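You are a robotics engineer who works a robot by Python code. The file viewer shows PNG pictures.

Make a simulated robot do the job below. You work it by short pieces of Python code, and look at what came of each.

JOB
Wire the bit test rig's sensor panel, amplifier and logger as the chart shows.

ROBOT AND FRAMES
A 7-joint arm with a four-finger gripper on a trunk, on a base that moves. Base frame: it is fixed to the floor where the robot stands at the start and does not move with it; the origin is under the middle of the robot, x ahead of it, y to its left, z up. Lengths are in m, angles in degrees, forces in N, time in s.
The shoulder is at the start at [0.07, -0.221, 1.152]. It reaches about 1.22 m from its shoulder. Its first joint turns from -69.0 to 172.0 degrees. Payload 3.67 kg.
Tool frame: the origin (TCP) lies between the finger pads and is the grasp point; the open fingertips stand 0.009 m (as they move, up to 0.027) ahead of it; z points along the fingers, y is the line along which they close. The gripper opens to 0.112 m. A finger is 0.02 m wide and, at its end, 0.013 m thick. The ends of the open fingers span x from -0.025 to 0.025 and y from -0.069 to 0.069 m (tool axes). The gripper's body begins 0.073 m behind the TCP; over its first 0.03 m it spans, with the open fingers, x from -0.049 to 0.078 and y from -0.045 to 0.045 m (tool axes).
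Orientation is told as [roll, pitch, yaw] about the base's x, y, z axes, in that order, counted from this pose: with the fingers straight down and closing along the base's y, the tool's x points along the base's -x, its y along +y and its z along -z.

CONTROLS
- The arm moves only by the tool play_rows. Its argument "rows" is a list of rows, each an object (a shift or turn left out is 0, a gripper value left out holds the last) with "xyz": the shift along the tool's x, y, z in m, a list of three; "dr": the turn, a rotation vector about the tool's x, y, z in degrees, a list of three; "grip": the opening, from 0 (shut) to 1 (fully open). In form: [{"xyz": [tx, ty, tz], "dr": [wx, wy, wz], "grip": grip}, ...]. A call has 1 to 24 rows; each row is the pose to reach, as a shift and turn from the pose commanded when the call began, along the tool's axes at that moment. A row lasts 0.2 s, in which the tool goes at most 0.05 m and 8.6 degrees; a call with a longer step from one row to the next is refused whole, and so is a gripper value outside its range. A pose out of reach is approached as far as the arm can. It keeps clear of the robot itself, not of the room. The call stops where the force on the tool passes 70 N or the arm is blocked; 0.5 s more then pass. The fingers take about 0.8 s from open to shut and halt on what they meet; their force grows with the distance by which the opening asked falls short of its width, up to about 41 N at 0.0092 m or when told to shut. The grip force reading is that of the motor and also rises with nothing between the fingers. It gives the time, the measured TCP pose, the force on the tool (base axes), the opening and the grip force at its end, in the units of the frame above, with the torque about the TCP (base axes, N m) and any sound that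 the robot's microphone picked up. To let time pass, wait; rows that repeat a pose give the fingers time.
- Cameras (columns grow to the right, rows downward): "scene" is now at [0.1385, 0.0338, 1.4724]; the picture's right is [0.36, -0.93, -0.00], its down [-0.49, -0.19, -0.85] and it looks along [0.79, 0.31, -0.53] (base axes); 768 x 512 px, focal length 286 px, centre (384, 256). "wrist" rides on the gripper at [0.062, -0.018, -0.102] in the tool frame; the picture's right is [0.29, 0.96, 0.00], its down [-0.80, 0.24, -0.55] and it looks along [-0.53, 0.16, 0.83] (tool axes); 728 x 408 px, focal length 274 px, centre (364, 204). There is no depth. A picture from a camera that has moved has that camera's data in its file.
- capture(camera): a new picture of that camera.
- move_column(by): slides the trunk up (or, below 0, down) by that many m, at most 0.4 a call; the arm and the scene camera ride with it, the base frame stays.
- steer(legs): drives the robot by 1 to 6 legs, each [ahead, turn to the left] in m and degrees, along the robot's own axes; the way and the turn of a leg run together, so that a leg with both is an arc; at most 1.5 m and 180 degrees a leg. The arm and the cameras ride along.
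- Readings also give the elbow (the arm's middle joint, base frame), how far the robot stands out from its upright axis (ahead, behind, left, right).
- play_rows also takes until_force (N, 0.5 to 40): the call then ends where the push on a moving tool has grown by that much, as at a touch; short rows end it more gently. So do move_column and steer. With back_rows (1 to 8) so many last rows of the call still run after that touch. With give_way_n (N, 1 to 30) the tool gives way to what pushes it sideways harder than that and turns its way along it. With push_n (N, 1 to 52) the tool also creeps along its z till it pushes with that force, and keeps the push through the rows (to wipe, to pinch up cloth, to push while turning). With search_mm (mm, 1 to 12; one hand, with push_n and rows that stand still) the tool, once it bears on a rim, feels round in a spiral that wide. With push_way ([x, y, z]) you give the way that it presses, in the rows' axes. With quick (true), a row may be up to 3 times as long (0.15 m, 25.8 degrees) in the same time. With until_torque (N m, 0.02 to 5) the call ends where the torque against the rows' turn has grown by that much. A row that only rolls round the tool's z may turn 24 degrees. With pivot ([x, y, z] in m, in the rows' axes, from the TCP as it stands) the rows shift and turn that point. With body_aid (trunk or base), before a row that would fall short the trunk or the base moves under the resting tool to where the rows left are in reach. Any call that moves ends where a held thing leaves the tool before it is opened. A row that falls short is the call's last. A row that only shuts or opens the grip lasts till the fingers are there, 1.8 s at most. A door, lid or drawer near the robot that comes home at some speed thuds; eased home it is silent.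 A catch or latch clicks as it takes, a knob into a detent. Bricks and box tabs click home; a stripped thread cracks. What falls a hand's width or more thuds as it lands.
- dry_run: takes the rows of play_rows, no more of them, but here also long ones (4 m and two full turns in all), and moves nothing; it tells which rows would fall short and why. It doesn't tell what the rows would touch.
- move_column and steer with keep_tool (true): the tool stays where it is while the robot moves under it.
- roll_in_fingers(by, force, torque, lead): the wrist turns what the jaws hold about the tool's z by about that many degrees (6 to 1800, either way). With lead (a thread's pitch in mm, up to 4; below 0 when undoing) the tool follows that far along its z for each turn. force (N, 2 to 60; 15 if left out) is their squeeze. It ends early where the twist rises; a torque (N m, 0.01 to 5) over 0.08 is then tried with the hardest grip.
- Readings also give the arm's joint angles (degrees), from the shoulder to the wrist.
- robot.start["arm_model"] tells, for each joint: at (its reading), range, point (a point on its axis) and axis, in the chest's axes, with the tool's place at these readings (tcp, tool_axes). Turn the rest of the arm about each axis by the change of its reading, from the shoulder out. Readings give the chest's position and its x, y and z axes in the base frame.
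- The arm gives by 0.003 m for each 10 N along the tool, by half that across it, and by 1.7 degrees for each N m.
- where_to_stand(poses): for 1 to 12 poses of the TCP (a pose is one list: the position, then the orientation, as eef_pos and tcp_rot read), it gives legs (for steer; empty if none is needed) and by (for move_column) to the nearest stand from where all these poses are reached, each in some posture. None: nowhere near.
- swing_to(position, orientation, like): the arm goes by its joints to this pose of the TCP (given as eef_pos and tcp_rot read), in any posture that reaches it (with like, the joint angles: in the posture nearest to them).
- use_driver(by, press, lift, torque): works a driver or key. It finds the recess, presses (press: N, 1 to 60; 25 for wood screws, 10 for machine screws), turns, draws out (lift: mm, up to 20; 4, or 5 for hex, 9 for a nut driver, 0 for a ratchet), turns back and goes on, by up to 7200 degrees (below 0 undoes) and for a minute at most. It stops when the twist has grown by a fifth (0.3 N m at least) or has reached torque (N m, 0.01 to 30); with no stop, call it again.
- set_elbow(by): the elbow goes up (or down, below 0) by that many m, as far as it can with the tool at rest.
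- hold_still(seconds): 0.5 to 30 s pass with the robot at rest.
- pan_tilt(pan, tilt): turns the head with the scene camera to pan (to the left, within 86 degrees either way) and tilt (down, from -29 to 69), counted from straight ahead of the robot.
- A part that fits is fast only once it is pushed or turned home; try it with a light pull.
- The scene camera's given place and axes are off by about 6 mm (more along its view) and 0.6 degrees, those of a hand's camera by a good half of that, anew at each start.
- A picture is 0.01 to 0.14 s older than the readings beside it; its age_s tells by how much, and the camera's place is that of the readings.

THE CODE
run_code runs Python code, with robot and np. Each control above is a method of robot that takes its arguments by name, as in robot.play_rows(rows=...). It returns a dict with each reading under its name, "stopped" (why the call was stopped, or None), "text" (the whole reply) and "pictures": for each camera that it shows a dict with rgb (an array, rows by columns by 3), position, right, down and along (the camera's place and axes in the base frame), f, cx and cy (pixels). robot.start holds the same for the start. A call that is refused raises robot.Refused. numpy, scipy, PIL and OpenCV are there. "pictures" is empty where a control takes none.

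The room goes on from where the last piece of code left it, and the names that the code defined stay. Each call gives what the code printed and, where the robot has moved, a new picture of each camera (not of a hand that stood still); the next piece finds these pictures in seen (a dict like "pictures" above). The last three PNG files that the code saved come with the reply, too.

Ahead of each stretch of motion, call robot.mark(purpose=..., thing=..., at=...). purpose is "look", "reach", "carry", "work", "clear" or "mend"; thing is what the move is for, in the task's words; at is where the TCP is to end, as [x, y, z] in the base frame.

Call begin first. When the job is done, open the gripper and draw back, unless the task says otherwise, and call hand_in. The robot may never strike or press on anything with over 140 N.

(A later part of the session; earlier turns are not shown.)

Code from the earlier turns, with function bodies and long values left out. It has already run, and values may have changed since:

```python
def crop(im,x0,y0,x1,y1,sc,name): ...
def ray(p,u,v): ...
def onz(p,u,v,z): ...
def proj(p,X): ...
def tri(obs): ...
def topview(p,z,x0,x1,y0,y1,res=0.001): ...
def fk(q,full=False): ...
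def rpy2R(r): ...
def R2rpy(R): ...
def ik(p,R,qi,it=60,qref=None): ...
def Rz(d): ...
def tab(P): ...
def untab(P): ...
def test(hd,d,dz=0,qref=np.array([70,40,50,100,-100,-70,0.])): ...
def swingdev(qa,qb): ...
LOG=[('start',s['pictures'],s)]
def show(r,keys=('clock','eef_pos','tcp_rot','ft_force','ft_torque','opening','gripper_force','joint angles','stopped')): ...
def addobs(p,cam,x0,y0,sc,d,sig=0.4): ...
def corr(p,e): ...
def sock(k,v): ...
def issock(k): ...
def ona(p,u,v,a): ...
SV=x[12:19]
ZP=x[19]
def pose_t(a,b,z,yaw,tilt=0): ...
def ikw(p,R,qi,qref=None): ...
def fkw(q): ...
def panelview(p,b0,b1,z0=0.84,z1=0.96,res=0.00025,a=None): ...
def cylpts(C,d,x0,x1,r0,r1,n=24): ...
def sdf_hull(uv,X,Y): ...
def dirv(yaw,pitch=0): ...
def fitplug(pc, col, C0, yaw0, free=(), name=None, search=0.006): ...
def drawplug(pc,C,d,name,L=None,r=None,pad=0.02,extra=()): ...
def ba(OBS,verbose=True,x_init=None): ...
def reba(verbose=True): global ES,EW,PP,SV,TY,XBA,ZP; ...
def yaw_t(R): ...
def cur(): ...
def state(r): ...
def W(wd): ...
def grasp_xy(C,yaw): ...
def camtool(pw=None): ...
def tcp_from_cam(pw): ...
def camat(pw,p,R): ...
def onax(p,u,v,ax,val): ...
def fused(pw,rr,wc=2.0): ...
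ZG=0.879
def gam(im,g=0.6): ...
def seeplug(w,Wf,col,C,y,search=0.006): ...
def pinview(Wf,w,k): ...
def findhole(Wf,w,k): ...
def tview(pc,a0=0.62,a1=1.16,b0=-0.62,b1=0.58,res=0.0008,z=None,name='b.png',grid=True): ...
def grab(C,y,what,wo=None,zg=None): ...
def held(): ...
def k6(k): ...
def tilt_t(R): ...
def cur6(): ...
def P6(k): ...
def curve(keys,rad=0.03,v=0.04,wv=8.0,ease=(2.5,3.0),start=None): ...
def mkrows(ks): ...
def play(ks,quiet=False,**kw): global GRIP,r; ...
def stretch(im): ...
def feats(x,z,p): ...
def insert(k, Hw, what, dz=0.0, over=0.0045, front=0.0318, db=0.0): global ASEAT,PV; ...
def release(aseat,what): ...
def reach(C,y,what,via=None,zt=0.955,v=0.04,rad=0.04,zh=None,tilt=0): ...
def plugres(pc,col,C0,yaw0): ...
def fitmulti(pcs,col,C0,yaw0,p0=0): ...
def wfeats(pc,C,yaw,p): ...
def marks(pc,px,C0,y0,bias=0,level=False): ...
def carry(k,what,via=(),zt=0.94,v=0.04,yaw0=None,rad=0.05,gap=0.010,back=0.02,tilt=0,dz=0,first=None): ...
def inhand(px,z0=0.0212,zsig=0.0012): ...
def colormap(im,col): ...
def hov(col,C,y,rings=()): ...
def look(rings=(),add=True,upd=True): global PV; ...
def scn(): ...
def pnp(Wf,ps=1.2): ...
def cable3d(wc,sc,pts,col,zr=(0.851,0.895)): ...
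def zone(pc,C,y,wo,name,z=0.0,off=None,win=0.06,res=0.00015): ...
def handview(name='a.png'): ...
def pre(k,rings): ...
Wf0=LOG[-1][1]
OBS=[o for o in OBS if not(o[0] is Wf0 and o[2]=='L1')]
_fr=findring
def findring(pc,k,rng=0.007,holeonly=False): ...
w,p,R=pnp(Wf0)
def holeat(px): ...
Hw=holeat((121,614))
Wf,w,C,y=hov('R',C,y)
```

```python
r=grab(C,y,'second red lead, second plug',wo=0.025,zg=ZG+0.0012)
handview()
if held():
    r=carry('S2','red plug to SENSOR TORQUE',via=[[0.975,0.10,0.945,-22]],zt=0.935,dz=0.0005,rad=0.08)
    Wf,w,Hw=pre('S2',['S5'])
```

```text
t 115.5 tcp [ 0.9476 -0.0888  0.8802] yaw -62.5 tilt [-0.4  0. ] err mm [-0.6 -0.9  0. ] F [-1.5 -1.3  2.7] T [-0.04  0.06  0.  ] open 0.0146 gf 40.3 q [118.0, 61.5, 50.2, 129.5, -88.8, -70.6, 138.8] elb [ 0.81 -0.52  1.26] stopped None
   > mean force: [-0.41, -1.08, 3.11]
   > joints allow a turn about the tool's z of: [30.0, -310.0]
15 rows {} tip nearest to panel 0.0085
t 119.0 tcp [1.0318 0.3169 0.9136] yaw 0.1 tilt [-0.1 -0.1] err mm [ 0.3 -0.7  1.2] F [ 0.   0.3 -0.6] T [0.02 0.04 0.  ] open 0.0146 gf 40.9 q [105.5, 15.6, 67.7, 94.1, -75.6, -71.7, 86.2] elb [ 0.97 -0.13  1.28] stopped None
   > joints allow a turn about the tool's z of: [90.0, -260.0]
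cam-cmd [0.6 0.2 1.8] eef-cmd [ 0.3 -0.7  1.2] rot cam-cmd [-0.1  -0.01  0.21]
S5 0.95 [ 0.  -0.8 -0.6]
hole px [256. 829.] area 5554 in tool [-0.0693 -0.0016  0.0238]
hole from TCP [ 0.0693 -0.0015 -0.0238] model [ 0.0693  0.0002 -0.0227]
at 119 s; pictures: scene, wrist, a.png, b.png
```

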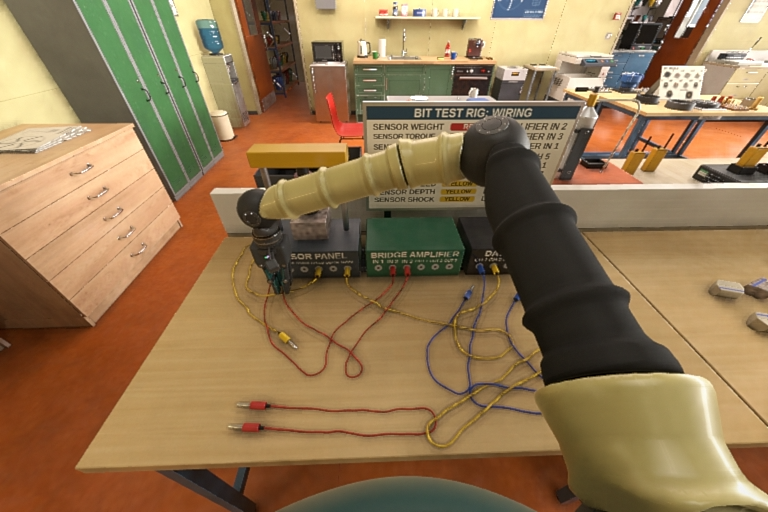

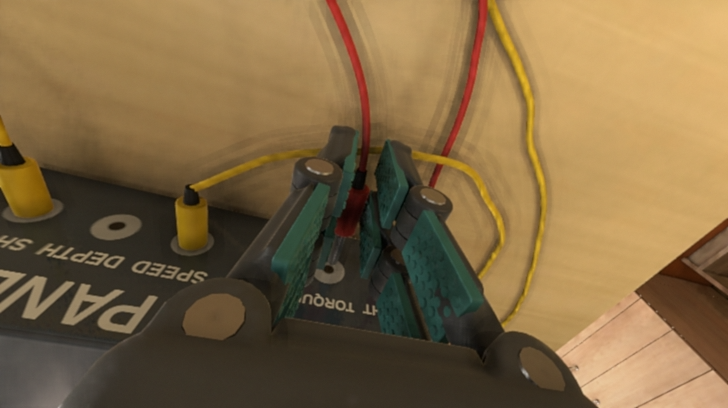

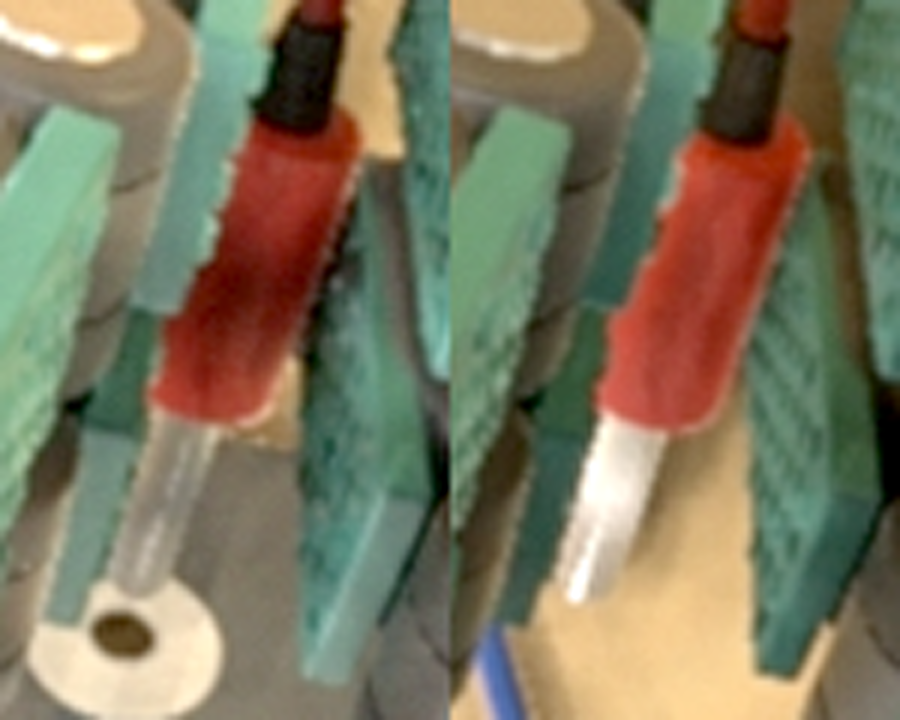

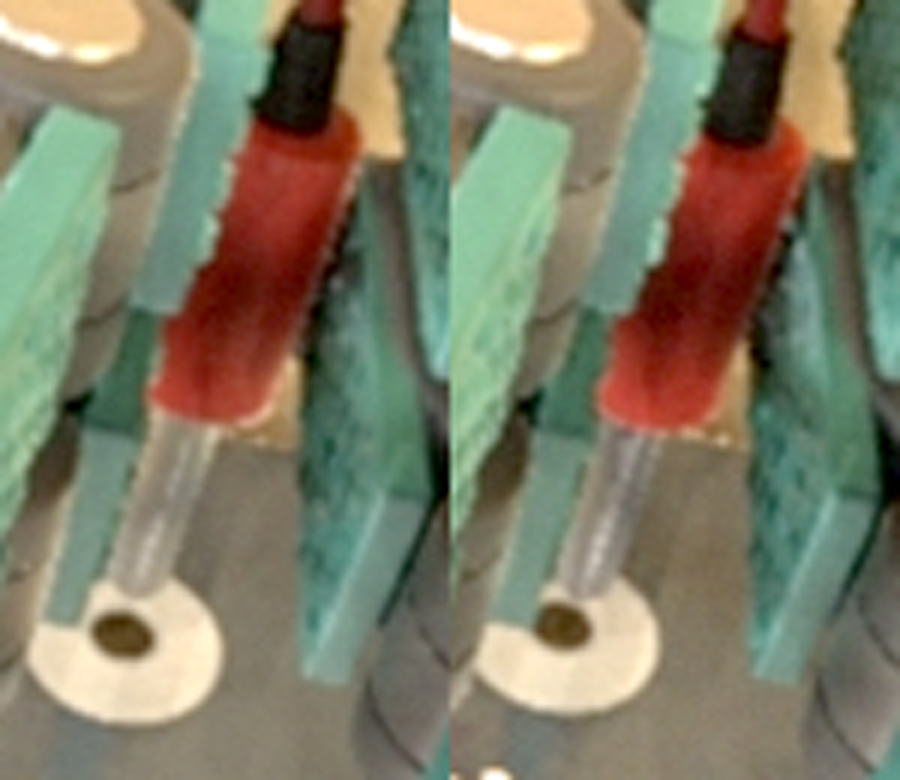

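```python
x_,z_,p_=inhand([(313,38),(294,147),(206,430),(134,599)],0.0228)
Hw=holeat((114,627))
r=insert('S2',Hw,'push the red plug into SENSOR TORQUE',dz=float(Hw[2]+z_),front=-x_+0.015,db=-0.0005)
tview(scn(),name='b.png')
```

```text
x,z,pitch [-18.5706  22.5036  -0.2297] res [-0.2  0.4 -0.3 -0.9 -0.6  0.7 -0.3 -0.3 -0.2] tip -61.57029419607764 22.675957316535936
picked hole from TCP [ 0.0693 -0.0001 -0.0234]
t 121.9 tcp [1.0683 0.3172 0.914 ] yaw 0.2 tilt [-0.5 -0.1] err mm [-3.5  0.2  1.9] F [-9.8  1.7 -0.2] T [0.03 0.23 0.07] open 0.0146 gf 41.1 q [104.7, 15.3, 67.7, 89.0, -74.3, -72.7, 81.2] elb [ 0.97 -0.13  1.27] stopped None
   > joints allow a turn about the tool's z of: [130.0, -250.0]
   > heard: snap
at 122 s; pictures: scene, wrist, a.png, b.png
```

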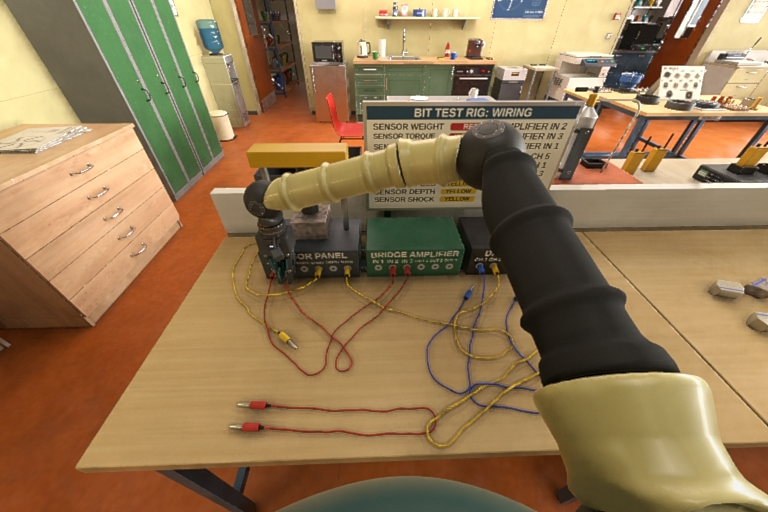

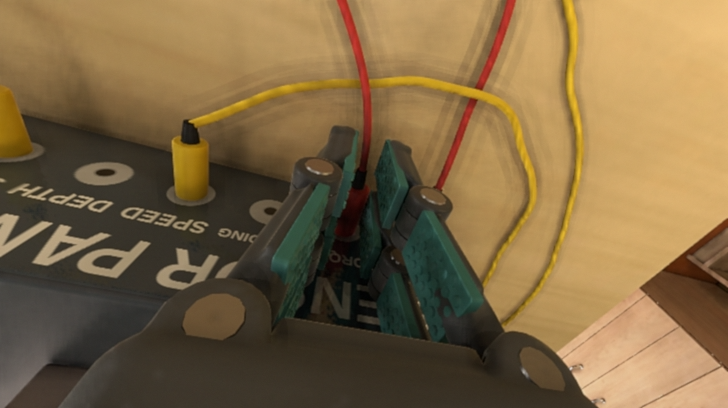

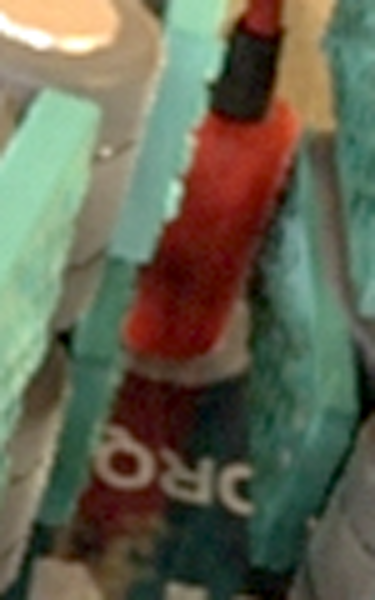

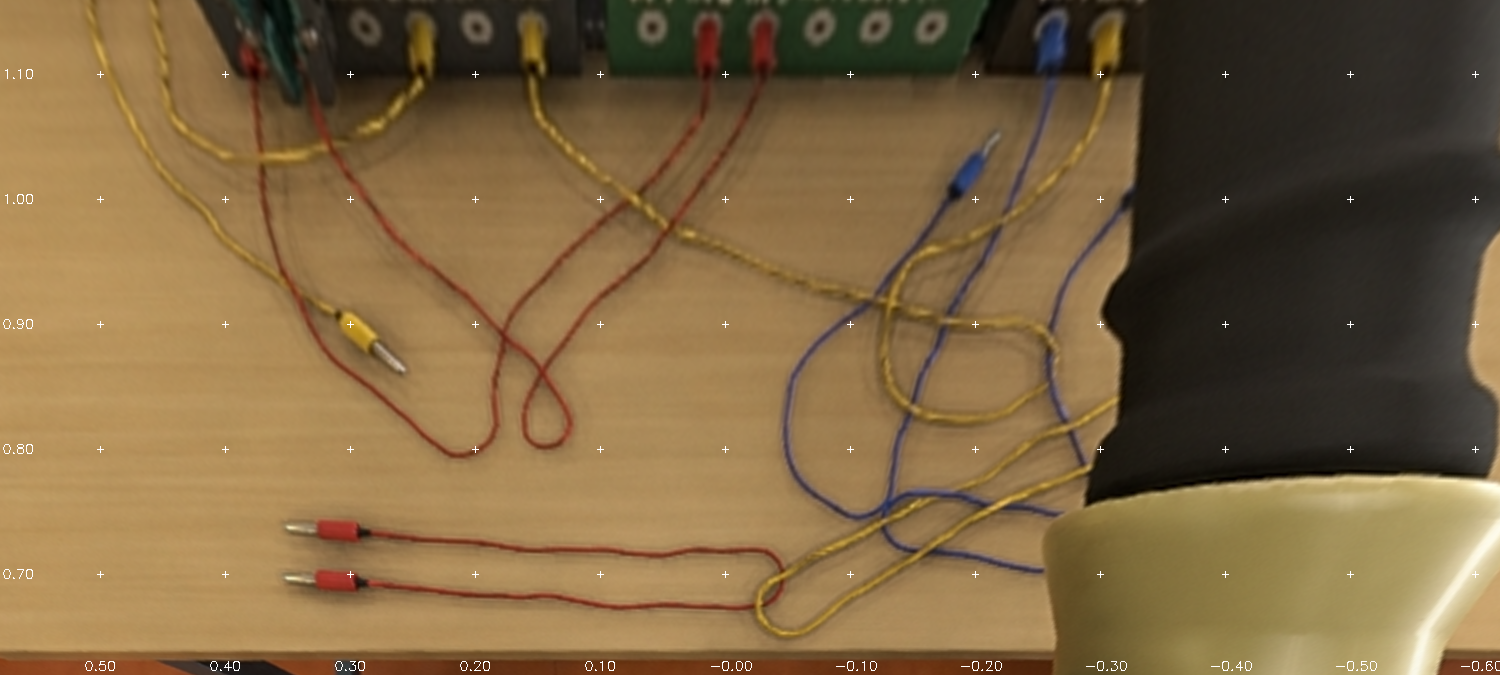

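```python
C=untab([0.7355,0.309,ZP]);y=86
release(ASEAT-0.0005,'red plug in SENSOR TORQUE')
r=reach(C,y,'third red lead, first plug')
Wf,w,C,y=hov('R',C,y)
```

```text
15 rows {}
t 126.0 tcp [0.7366 0.2932 0.9115] yaw 86.1 tilt [0.  0.2] err mm [ 2.3  0.7 -0.5] F [0.2 0.8 0. ] T [-0.03 -0.02  0.01] open 0.0303 gf 0.0 q [105.5, 12.2, 74.4, 126.6, -84.8, -71.2, 38.5] elb [ 0.96 -0.1   1.28] stopped None
   > joints allow a turn about the tool's z of: [130.0, -210.0]
cam-cmd [1.3 0.5 2.2] eef-cmd [ 2.3  0.7 -0.5] rot cam-cmd [ 0.22 -0.02  0.21]
a.png x0,y0,sc 295 106 4
plug [0.7346 0.3075 0.8584] 85.5 shift mm [-0.9 -1.5  0. ] in tool [-0.0143  0.002   0.0542]
at 126 s; pictures: scene, wrist, a.png, b.png
```

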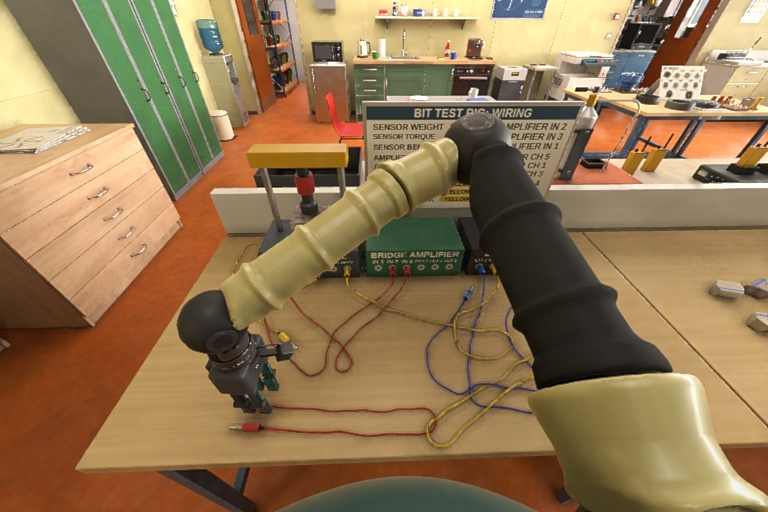

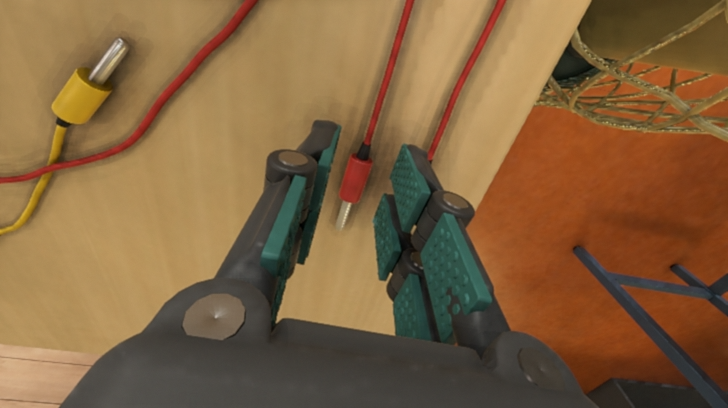

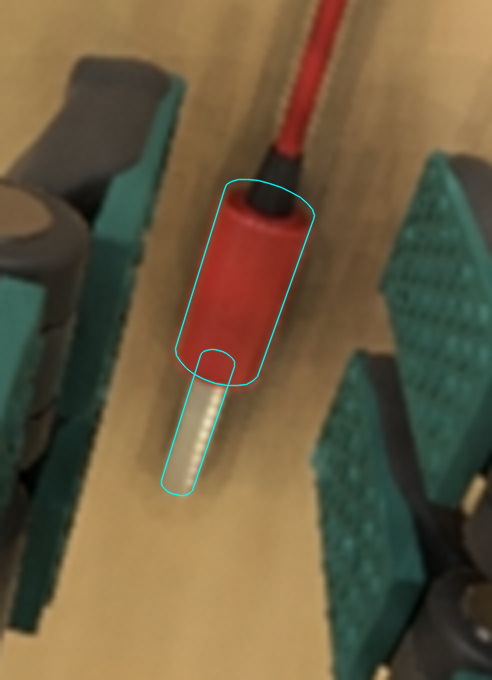

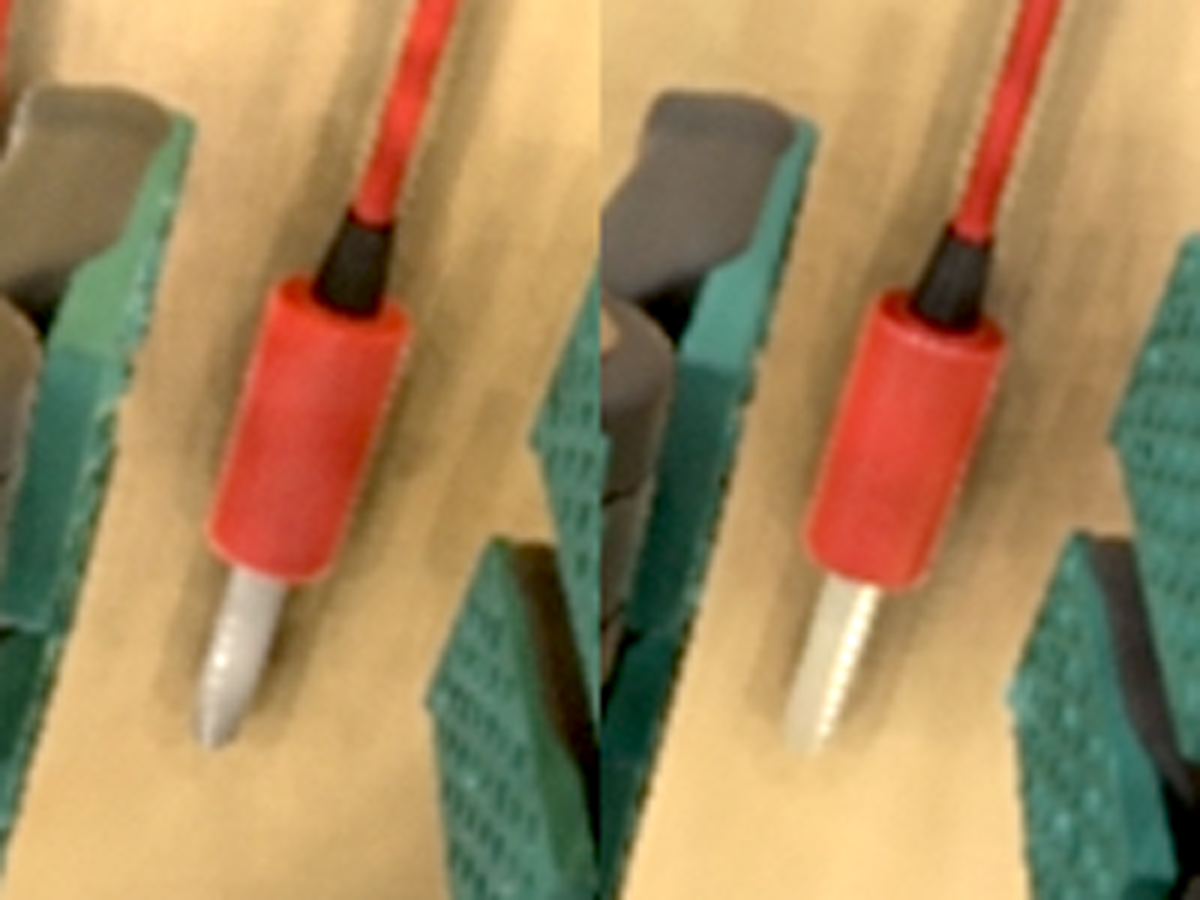

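```python
r=grab(C,y,'third red lead, first plug',wo=0.026,zg=ZG+0.0005)
if held():
    r=carry('S3','red plug to SENSOR BENDING',first=[cur()[0]+0.005,cur()[1]-0.005,0.935,cur()[3]-3,0],via=[[0.86,0.16,0.935,35]],zt=0.935,rad=0.1,back=0.03)
    Wf,w,Hw=pre('S3',['S5'])
```

```text
t 127.8 tcp [0.7335 0.2904 0.8799] yaw 85.7 tilt [0.  0.2] err mm [ 0.5 -0.5  0.4] F [-0.3 -0.2 -0.2] T [-0.01 -0.01  0.01] open 0.0145 gf 41.2 q [104.0, 11.4, 71.8, 126.8, -88.0, -69.4, 40.3] elb [ 0.96 -0.1   1.27] stopped None
   > mean force: [0.47, 0.36, 0.29]
   > joints allow a turn about the tool's z of: [130.0, -210.0]
15 rows {} tip nearest to panel 0.0085
t 131.3 tcp [1.0312 0.2749 0.9121] yaw 0.1 tilt [-0.   0.2] err mm [-0.3 -0.8  0.9] F [ 0.4 -0.2  0.4] T [ 0.    0.01 -0.02] open 0.0145 gf 40.9 q [105.7, 20.6, 67.7, 98.8, -77.3, -71.6, 86.4] elb [ 0.96 -0.18  1.28] stopped None
   > joints allow a turn about the tool's z of: [130.0, -260.0]
cam-cmd [-1.7 -1.3  2.8] eef-cmd [-0.3 -0.8  0.9] rot cam-cmd [ 0.31 -0.05  0.25]
S5 0.94 [-0.   0.6  0. ]
hole px [278. 857.] area 4461 in tool [-0.0701  0.0006  0.022 ]
hole from TCP [ 0.0701  0.0008 -0.022 ] model [ 0.0701  0.0006 -0.0217]
at 131 s; pictures: scene, wrist, b.png
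```

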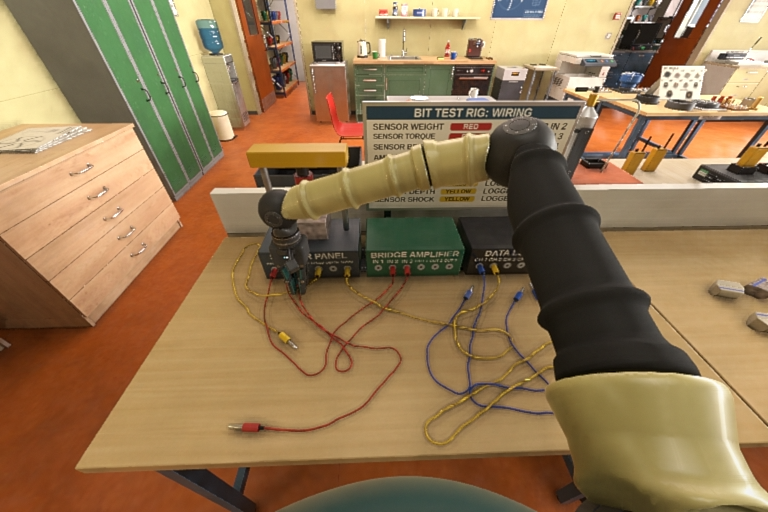

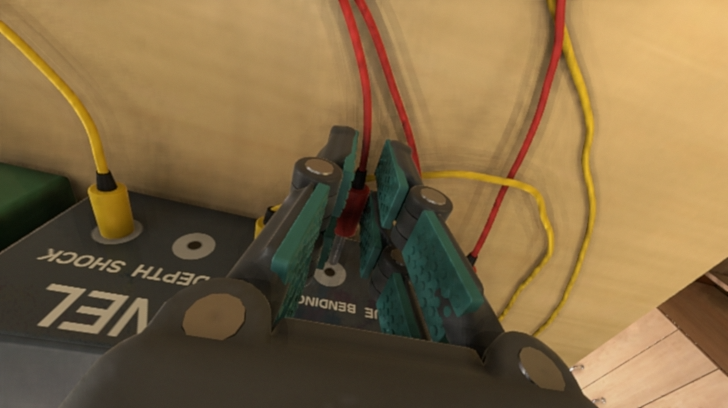

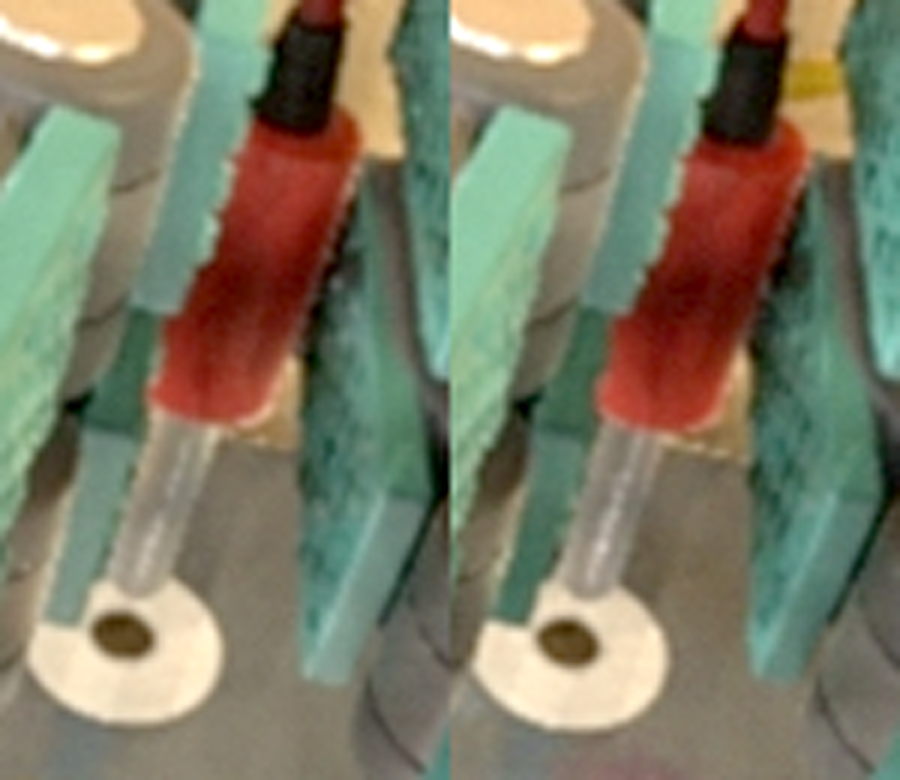

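```python
x_,z_,p_=inhand([(313,38),(294,147),(206,431),(135,599)],0.0220)
r=insert('S3',Hw,'push the red plug into SENSOR BENDING',dz=float(Hw[2]+z_),front=-x_+0.015,db=-0.0004)
tview(scn(),name='b.png')
```

```text
x,z,pitch [-18.1951  21.9387  -0.494 ] res [ 0.1  0.3 -0.1 -0.8 -0.5  0.6 -0.4 -0.3 -0.1] tip -61.193452625966444 22.309489269434646
t 134.1 tcp [1.0669 0.2745 0.9133] yaw -0.0 tilt [-0.2  0.2] err mm [-5.6 -1.2  1.4] F [-10.7  -3.4   1.5] T [-0.08  0.11 -0.21] open 0.0145 gf 40.7 q [104.6, 20.0, 68.0, 93.2, -76.3, -72.9, 81.7] elb [ 0.97 -0.18  1.27] stopped None
   > joints allow a turn about the tool's z of: [140.0, -250.0]
   > heard: snap
at 134 s; pictures: scene, wrist, a.png, b.png
```

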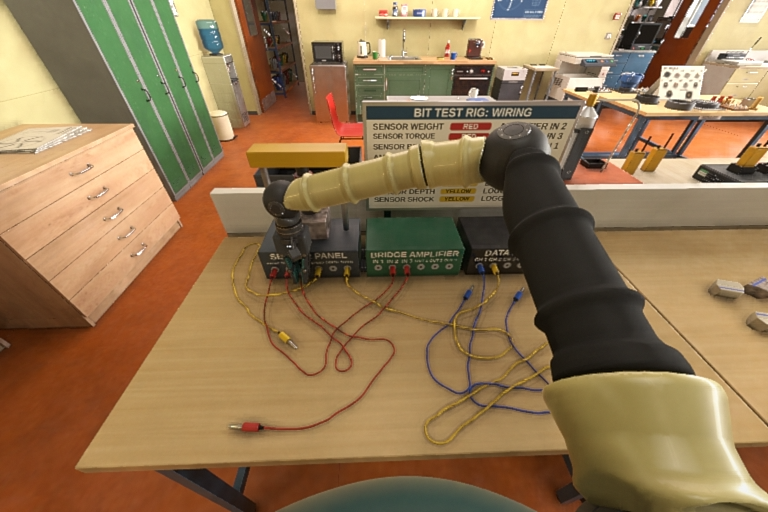

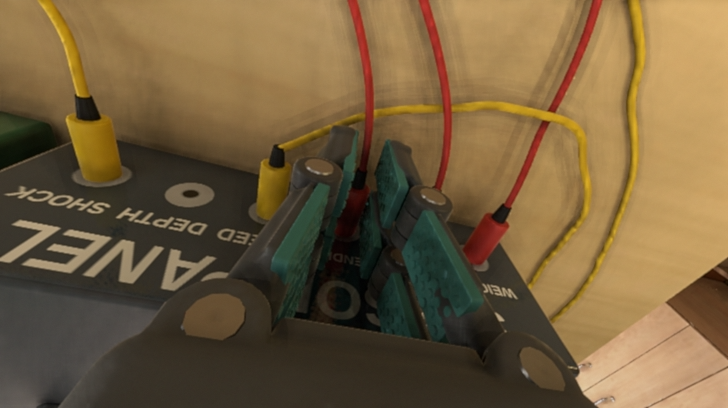

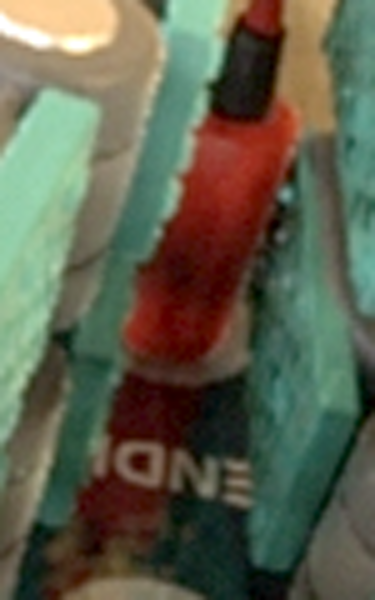

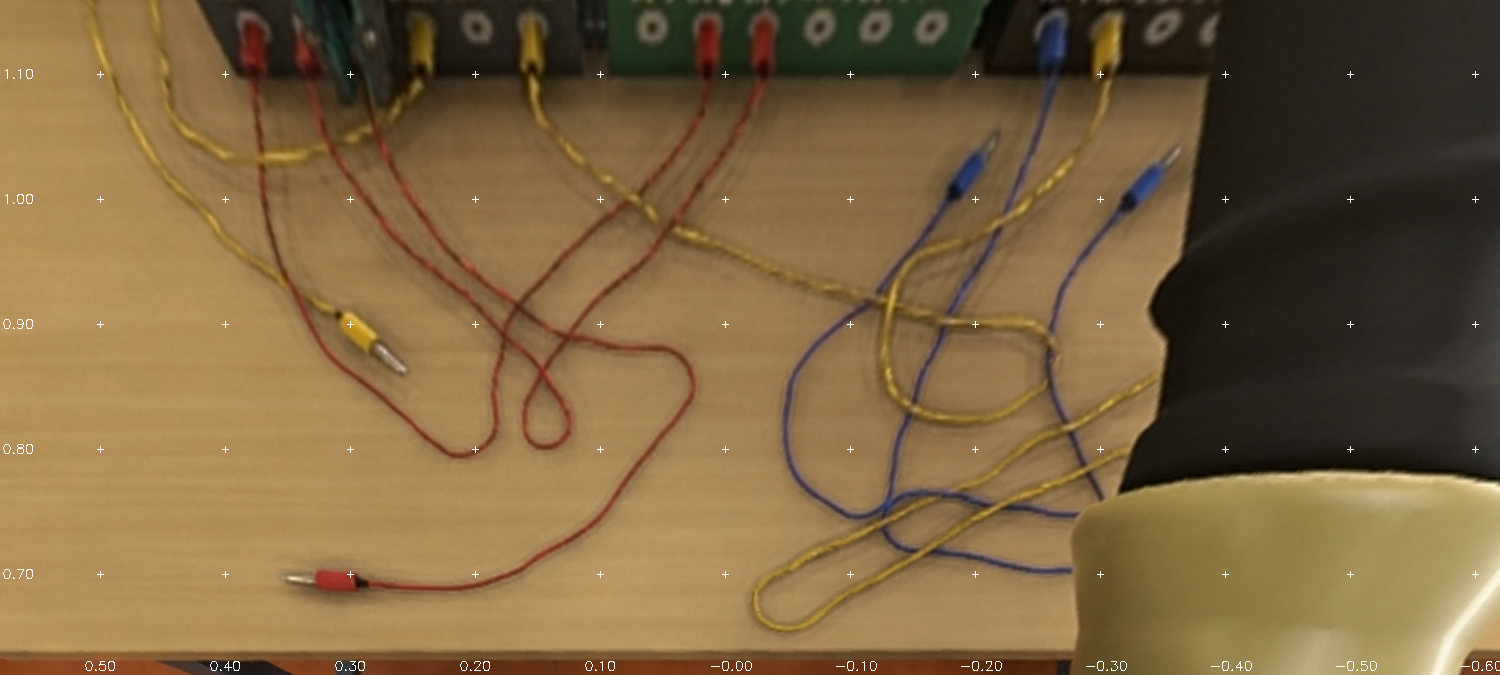

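```python
C=untab([0.6945,0.311,ZP]);y=85
release(ASEAT-0.0005,'red plug in SENSOR BENDING')
r=reach(C,y,'third red lead, second plug')
Wf,w,C,y=hov('R',C,y)
```

```text
15 rows {}
t 138.2 tcp [0.6932 0.296  0.9098] yaw 85.2 tilt [0.2 0.1] err mm [ 0.1  1.4 -2.2] F [ 0.  -0.2 -0.3] T [-0.01  0.   -0.02] open 0.0302 gf 0.1 q [105.5, 8.7, 75.3, 129.1, -85.6, -71.0, 45.6] elb [ 0.96 -0.07  1.29] stopped None
   > joints allow a turn about the tool's z of: [150.0, -210.0]
cam-cmd [-1.3  1.7 -1.1] eef-cmd [ 0.1  1.4 -2.2] rot cam-cmd [ 0.11 -0.21  0.23]
a.png x0,y0,sc 290 102 4
plug [0.6961 0.308  0.8584] 85.2 shift mm [ 1.6 -3.   0. ] in tool [-0.0125 -0.0022  0.0525]
at 138 s; pictures: scene, wrist, a.png, b.png
```

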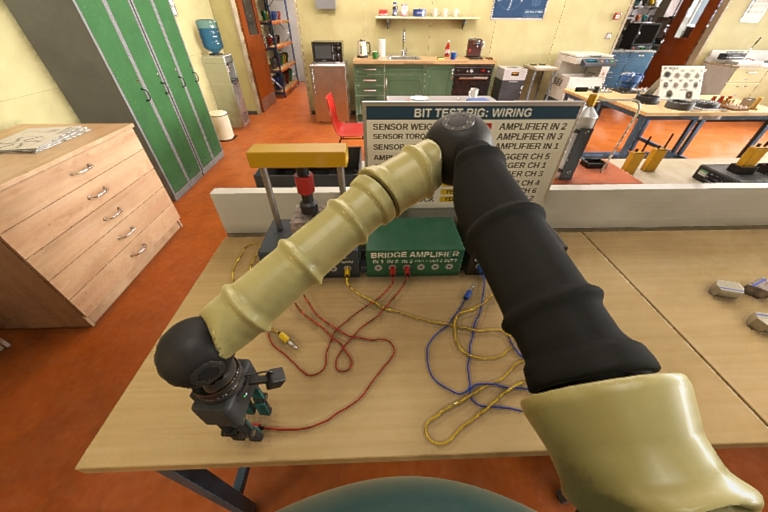

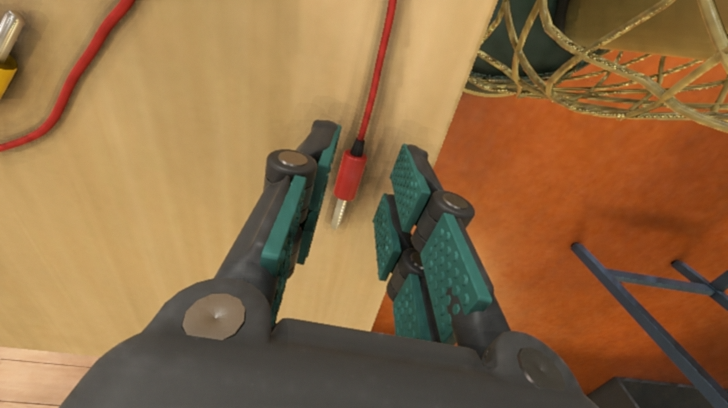

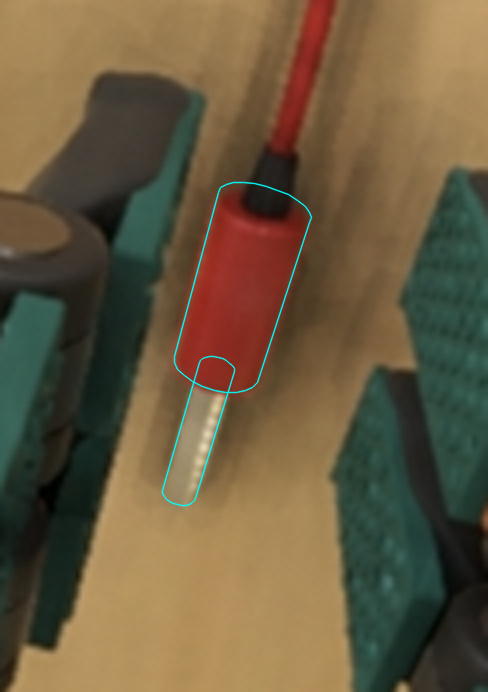

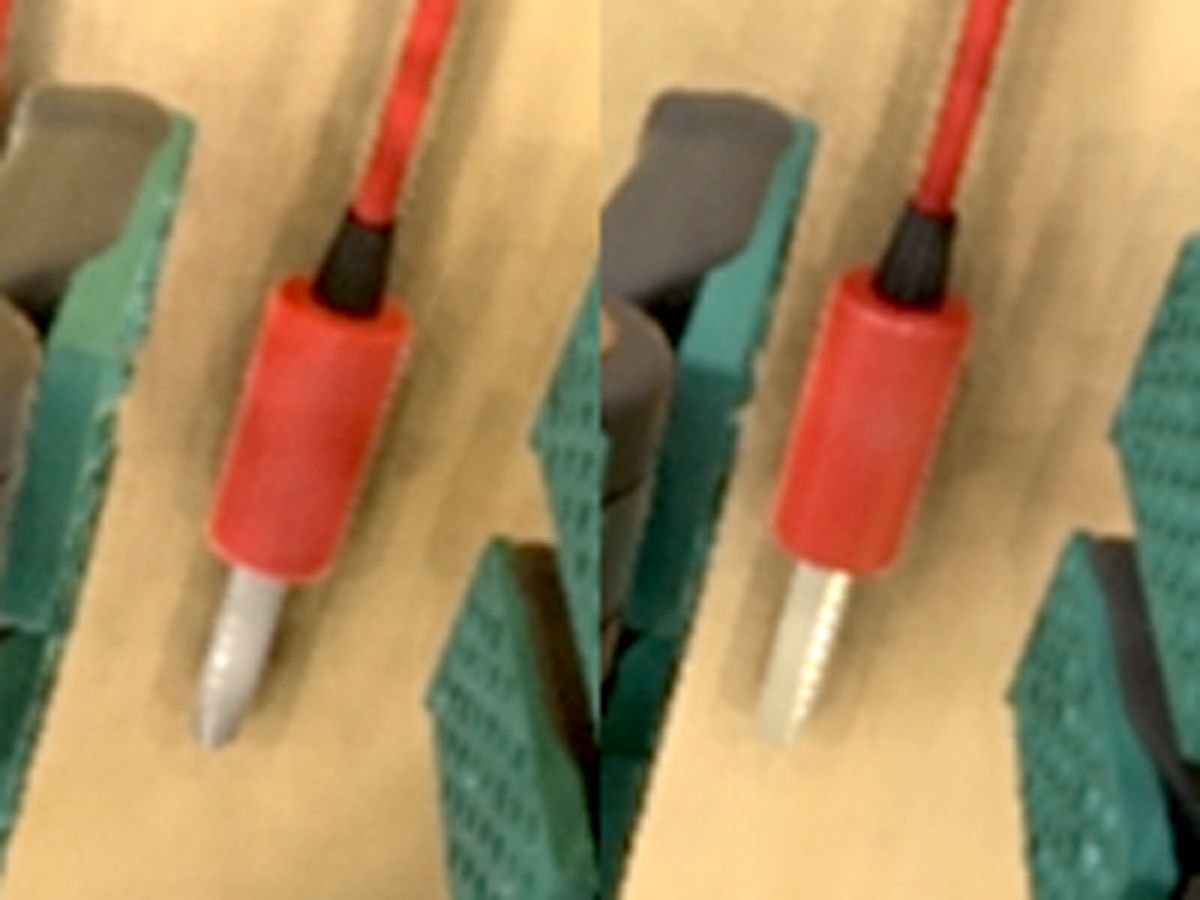

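```python
r=grab(C,y,'third red lead, second plug',wo=0.027,zg=ZG+0.0005)
if held():
    r=carry('A1','red plug to AMPLIFIER IN 1',first=[cur()[0]+0.003,cur()[1]-0.005,0.94,cur()[3]-3,0],via=[[0.82,0.09,0.945,30]],zt=0.94,rad=0.1,back=0.03)
    Wf,w,Hw=pre('A1',['A4','A5','S5'])
```

```text
t 140.0 tcp [0.6947 0.2912 0.8801] yaw 85.2 tilt [0.1 0.1] err mm [-0.1 -0.   0.6] F [-0.2 -0.4  1. ] T [-0.   -0.01  0.  ] open 0.0148 gf 40.9 q [103.4, 8.8, 72.8, 129.2, -89.1, -70.1, 46.2] elb [ 0.97 -0.07  1.27] stopped None
   > mean force: [-0.03, -0.1, -0.15]
   > joints allow a turn about the tool's z of: [120.0, -210.0]
16 rows {} tip nearest to panel 0.0085
t 143.8 tcp [1.031  0.0587 0.912 ] yaw -0.1 tilt [-0.1  0. ] err mm [-0.5 -0.5  0.8] F [0.5 0.4 0.7] T [-0.03  0.03 -0.01] open 0.0148 gf 40.3 q [108.5, 44.2, 64.5, 114.3, -82.7, -73.6, 79.1] elb [ 0.91 -0.39  1.27] stopped None
   > joints allow a turn about the tool's z of: [90.0, -250.0]
cam-cmd [-0.9 -0.7  2.6] eef-cmd [-0.5 -0.5  0.8] rot cam-cmd [ 0.08 -0.12  0.06]
A4 0.95 [ 0.   1.  -0.4]
A5 0.94 [ 0.   1.  -0.4]
S5 0.94 [-0. -0.  0.]
pnp shift mm [-0.5 -0.7  0.6] rot [-0.02 -0.01  0.05] rms 0.34
hole px [288. 856.] area 4546 in tool [-0.0704  0.0014  0.0225]
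hole from TCP [ 0.0704  0.0015 -0.0225] model [ 0.0704  0.0011 -0.0223]
at 144 s; pictures: scene, wrist, b.png
```

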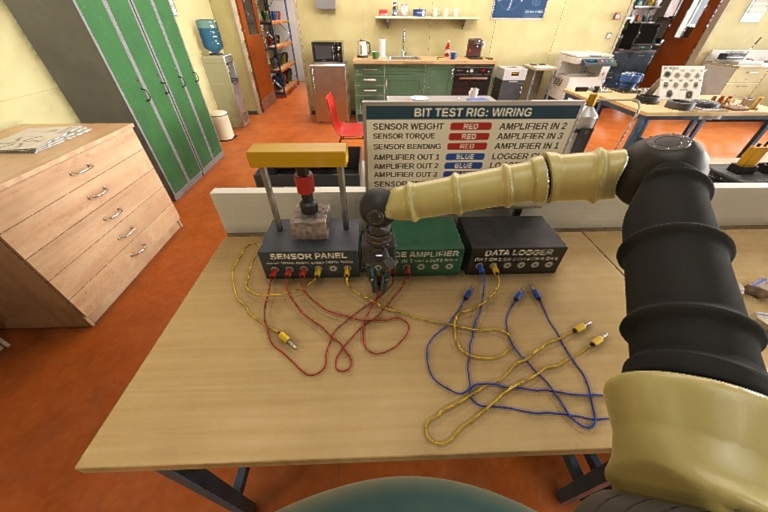

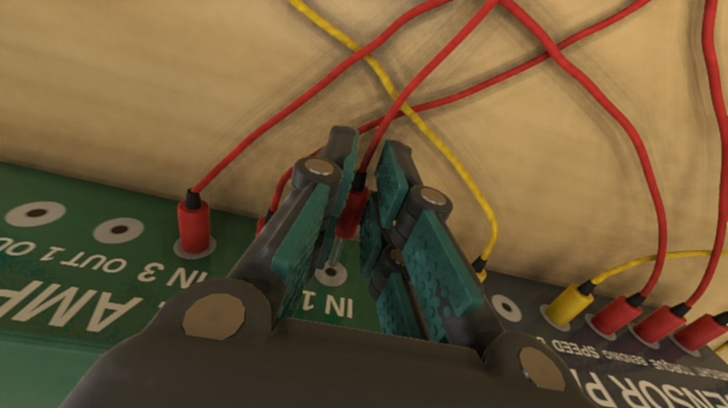

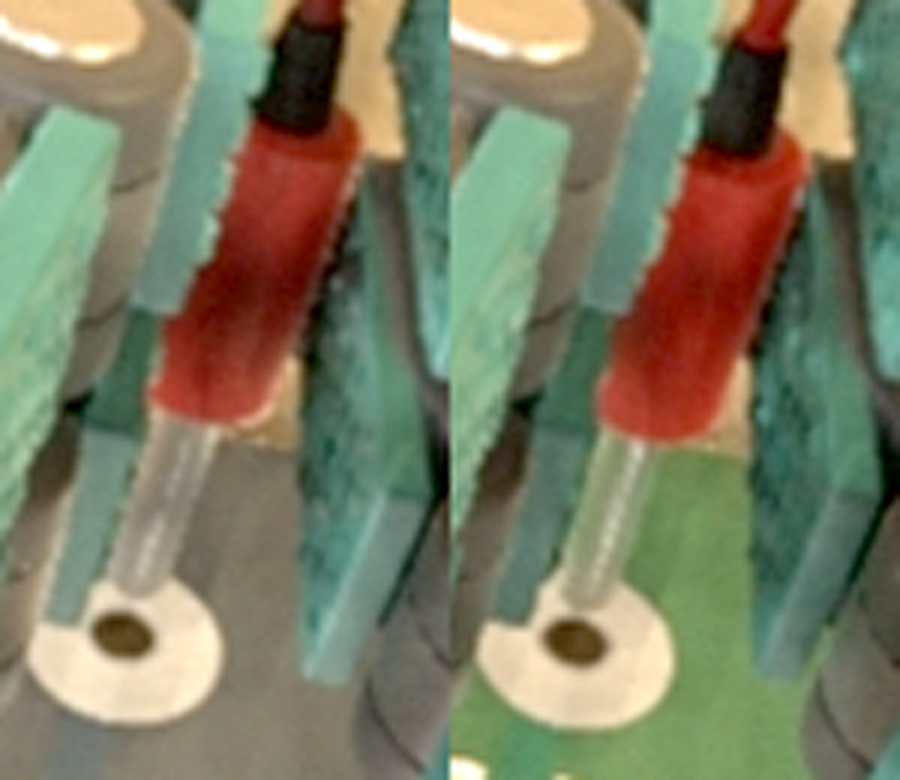

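```python
x_,z_,p_=inhand([(311,47),(292,157),(204,441),(132,609)],0.0220)
r=insert('A1',Hw,'push the red plug into AMPLIFIER IN 1',dz=float(Hw[2]+z_),front=-x_+0.015,db=-0.0007)
tview(scn(),name='b.png')
```

```text
x,z,pitch [-19.0371  21.5591  -0.0772] res [-0.1  0.6 -0.2 -1.  -0.5  0.4 -0.3 -0.2 -0.4] tip -62.03709822567475 21.617050205165654
t 146.6 tcp [1.0675 0.0588 0.9119] yaw -0.1 tilt [-0.2 -0.1] err mm [-4.5 -0.9  1. ] F [-15.9  -2.1   5.4] T [-0.01  0.06 -0.16] open 0.0148 gf 41.1 q [107.8, 42.8, 64.6, 108.9, -81.5, -73.9, 75.0] elb [ 0.91 -0.38  1.26] stopped None
   > joints allow a turn about the tool's z of: [100.0, -240.0]
   > heard: snap
at 147 s; pictures: scene, wrist, a.png, b.png
```

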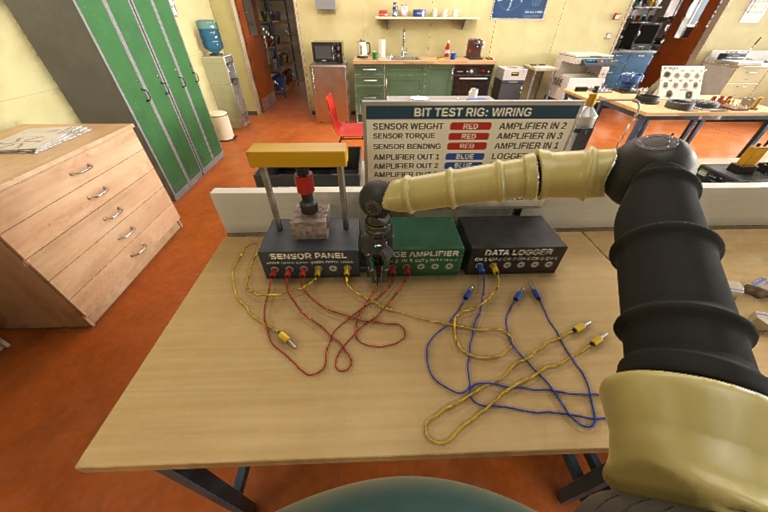

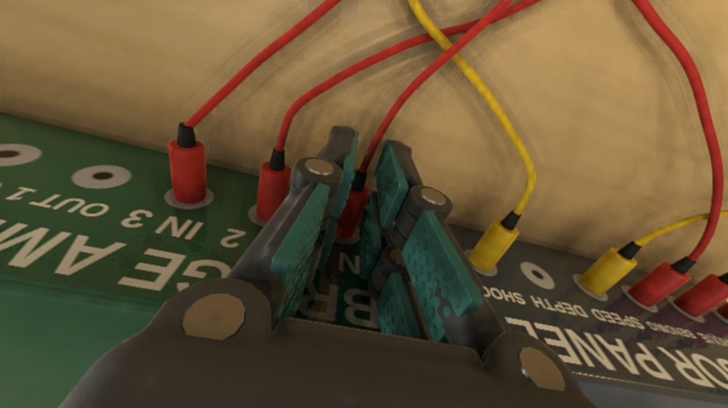

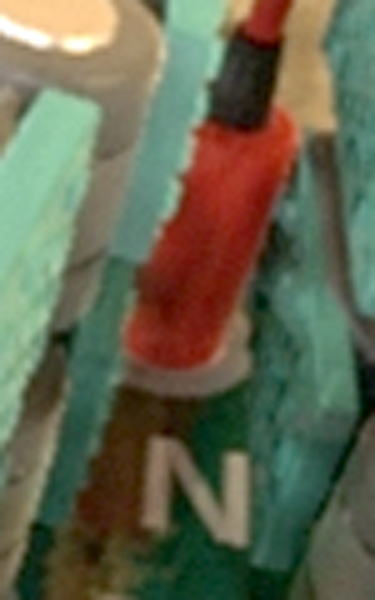

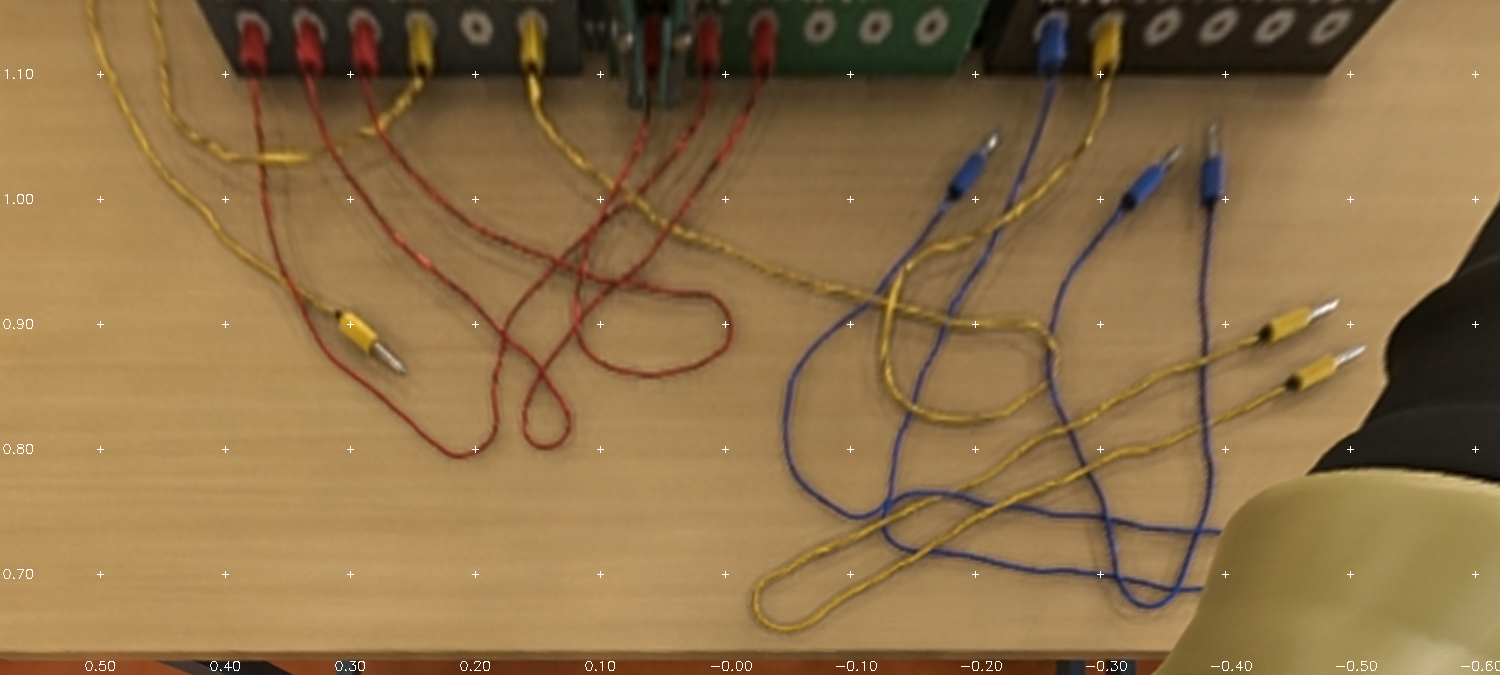

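```python
C=untab([1.0166,-0.1907,ZP]);y=-35
release(ASEAT-0.001,'red plug in AMPLIFIER IN 1')
r=reach(C,y,'blue lead from CH 1, second plug')
Wf,w,C,y=hov('B',C,y)
```

```text
10 rows {}
t 150.0 tcp [ 1.0055 -0.183   0.9111] yaw -35.1 tilt [-0.1  0.1] err mm [ 2.4 -1.7 -0.9] F [-0.3  0.4 -0.1] T [-0.01 -0.01  0.01] open 0.0304 gf 0.0 q [116.5, 72.3, 57.3, 122.7, -87.3, -79.6, 96.1] elb [ 0.74 -0.58  1.22] stopped None
   > joints allow a turn about the tool's z of: [70.0, -260.0]
cam-cmd [-0.2 -1.7  0.3] eef-cmd [ 2.4 -1.7 -0.9] rot cam-cmd [ 0.08 -0.01 -0.12]
a.png x0,y0,sc 293 107 4
plug [ 1.0164 -0.1901  0.8584] -35.8 shift mm [-0.2  0.6  0. ] in tool [-0.0148  0.0009  0.0534]
at 150 s; pictures: scene, wrist, a.png, b.png
```

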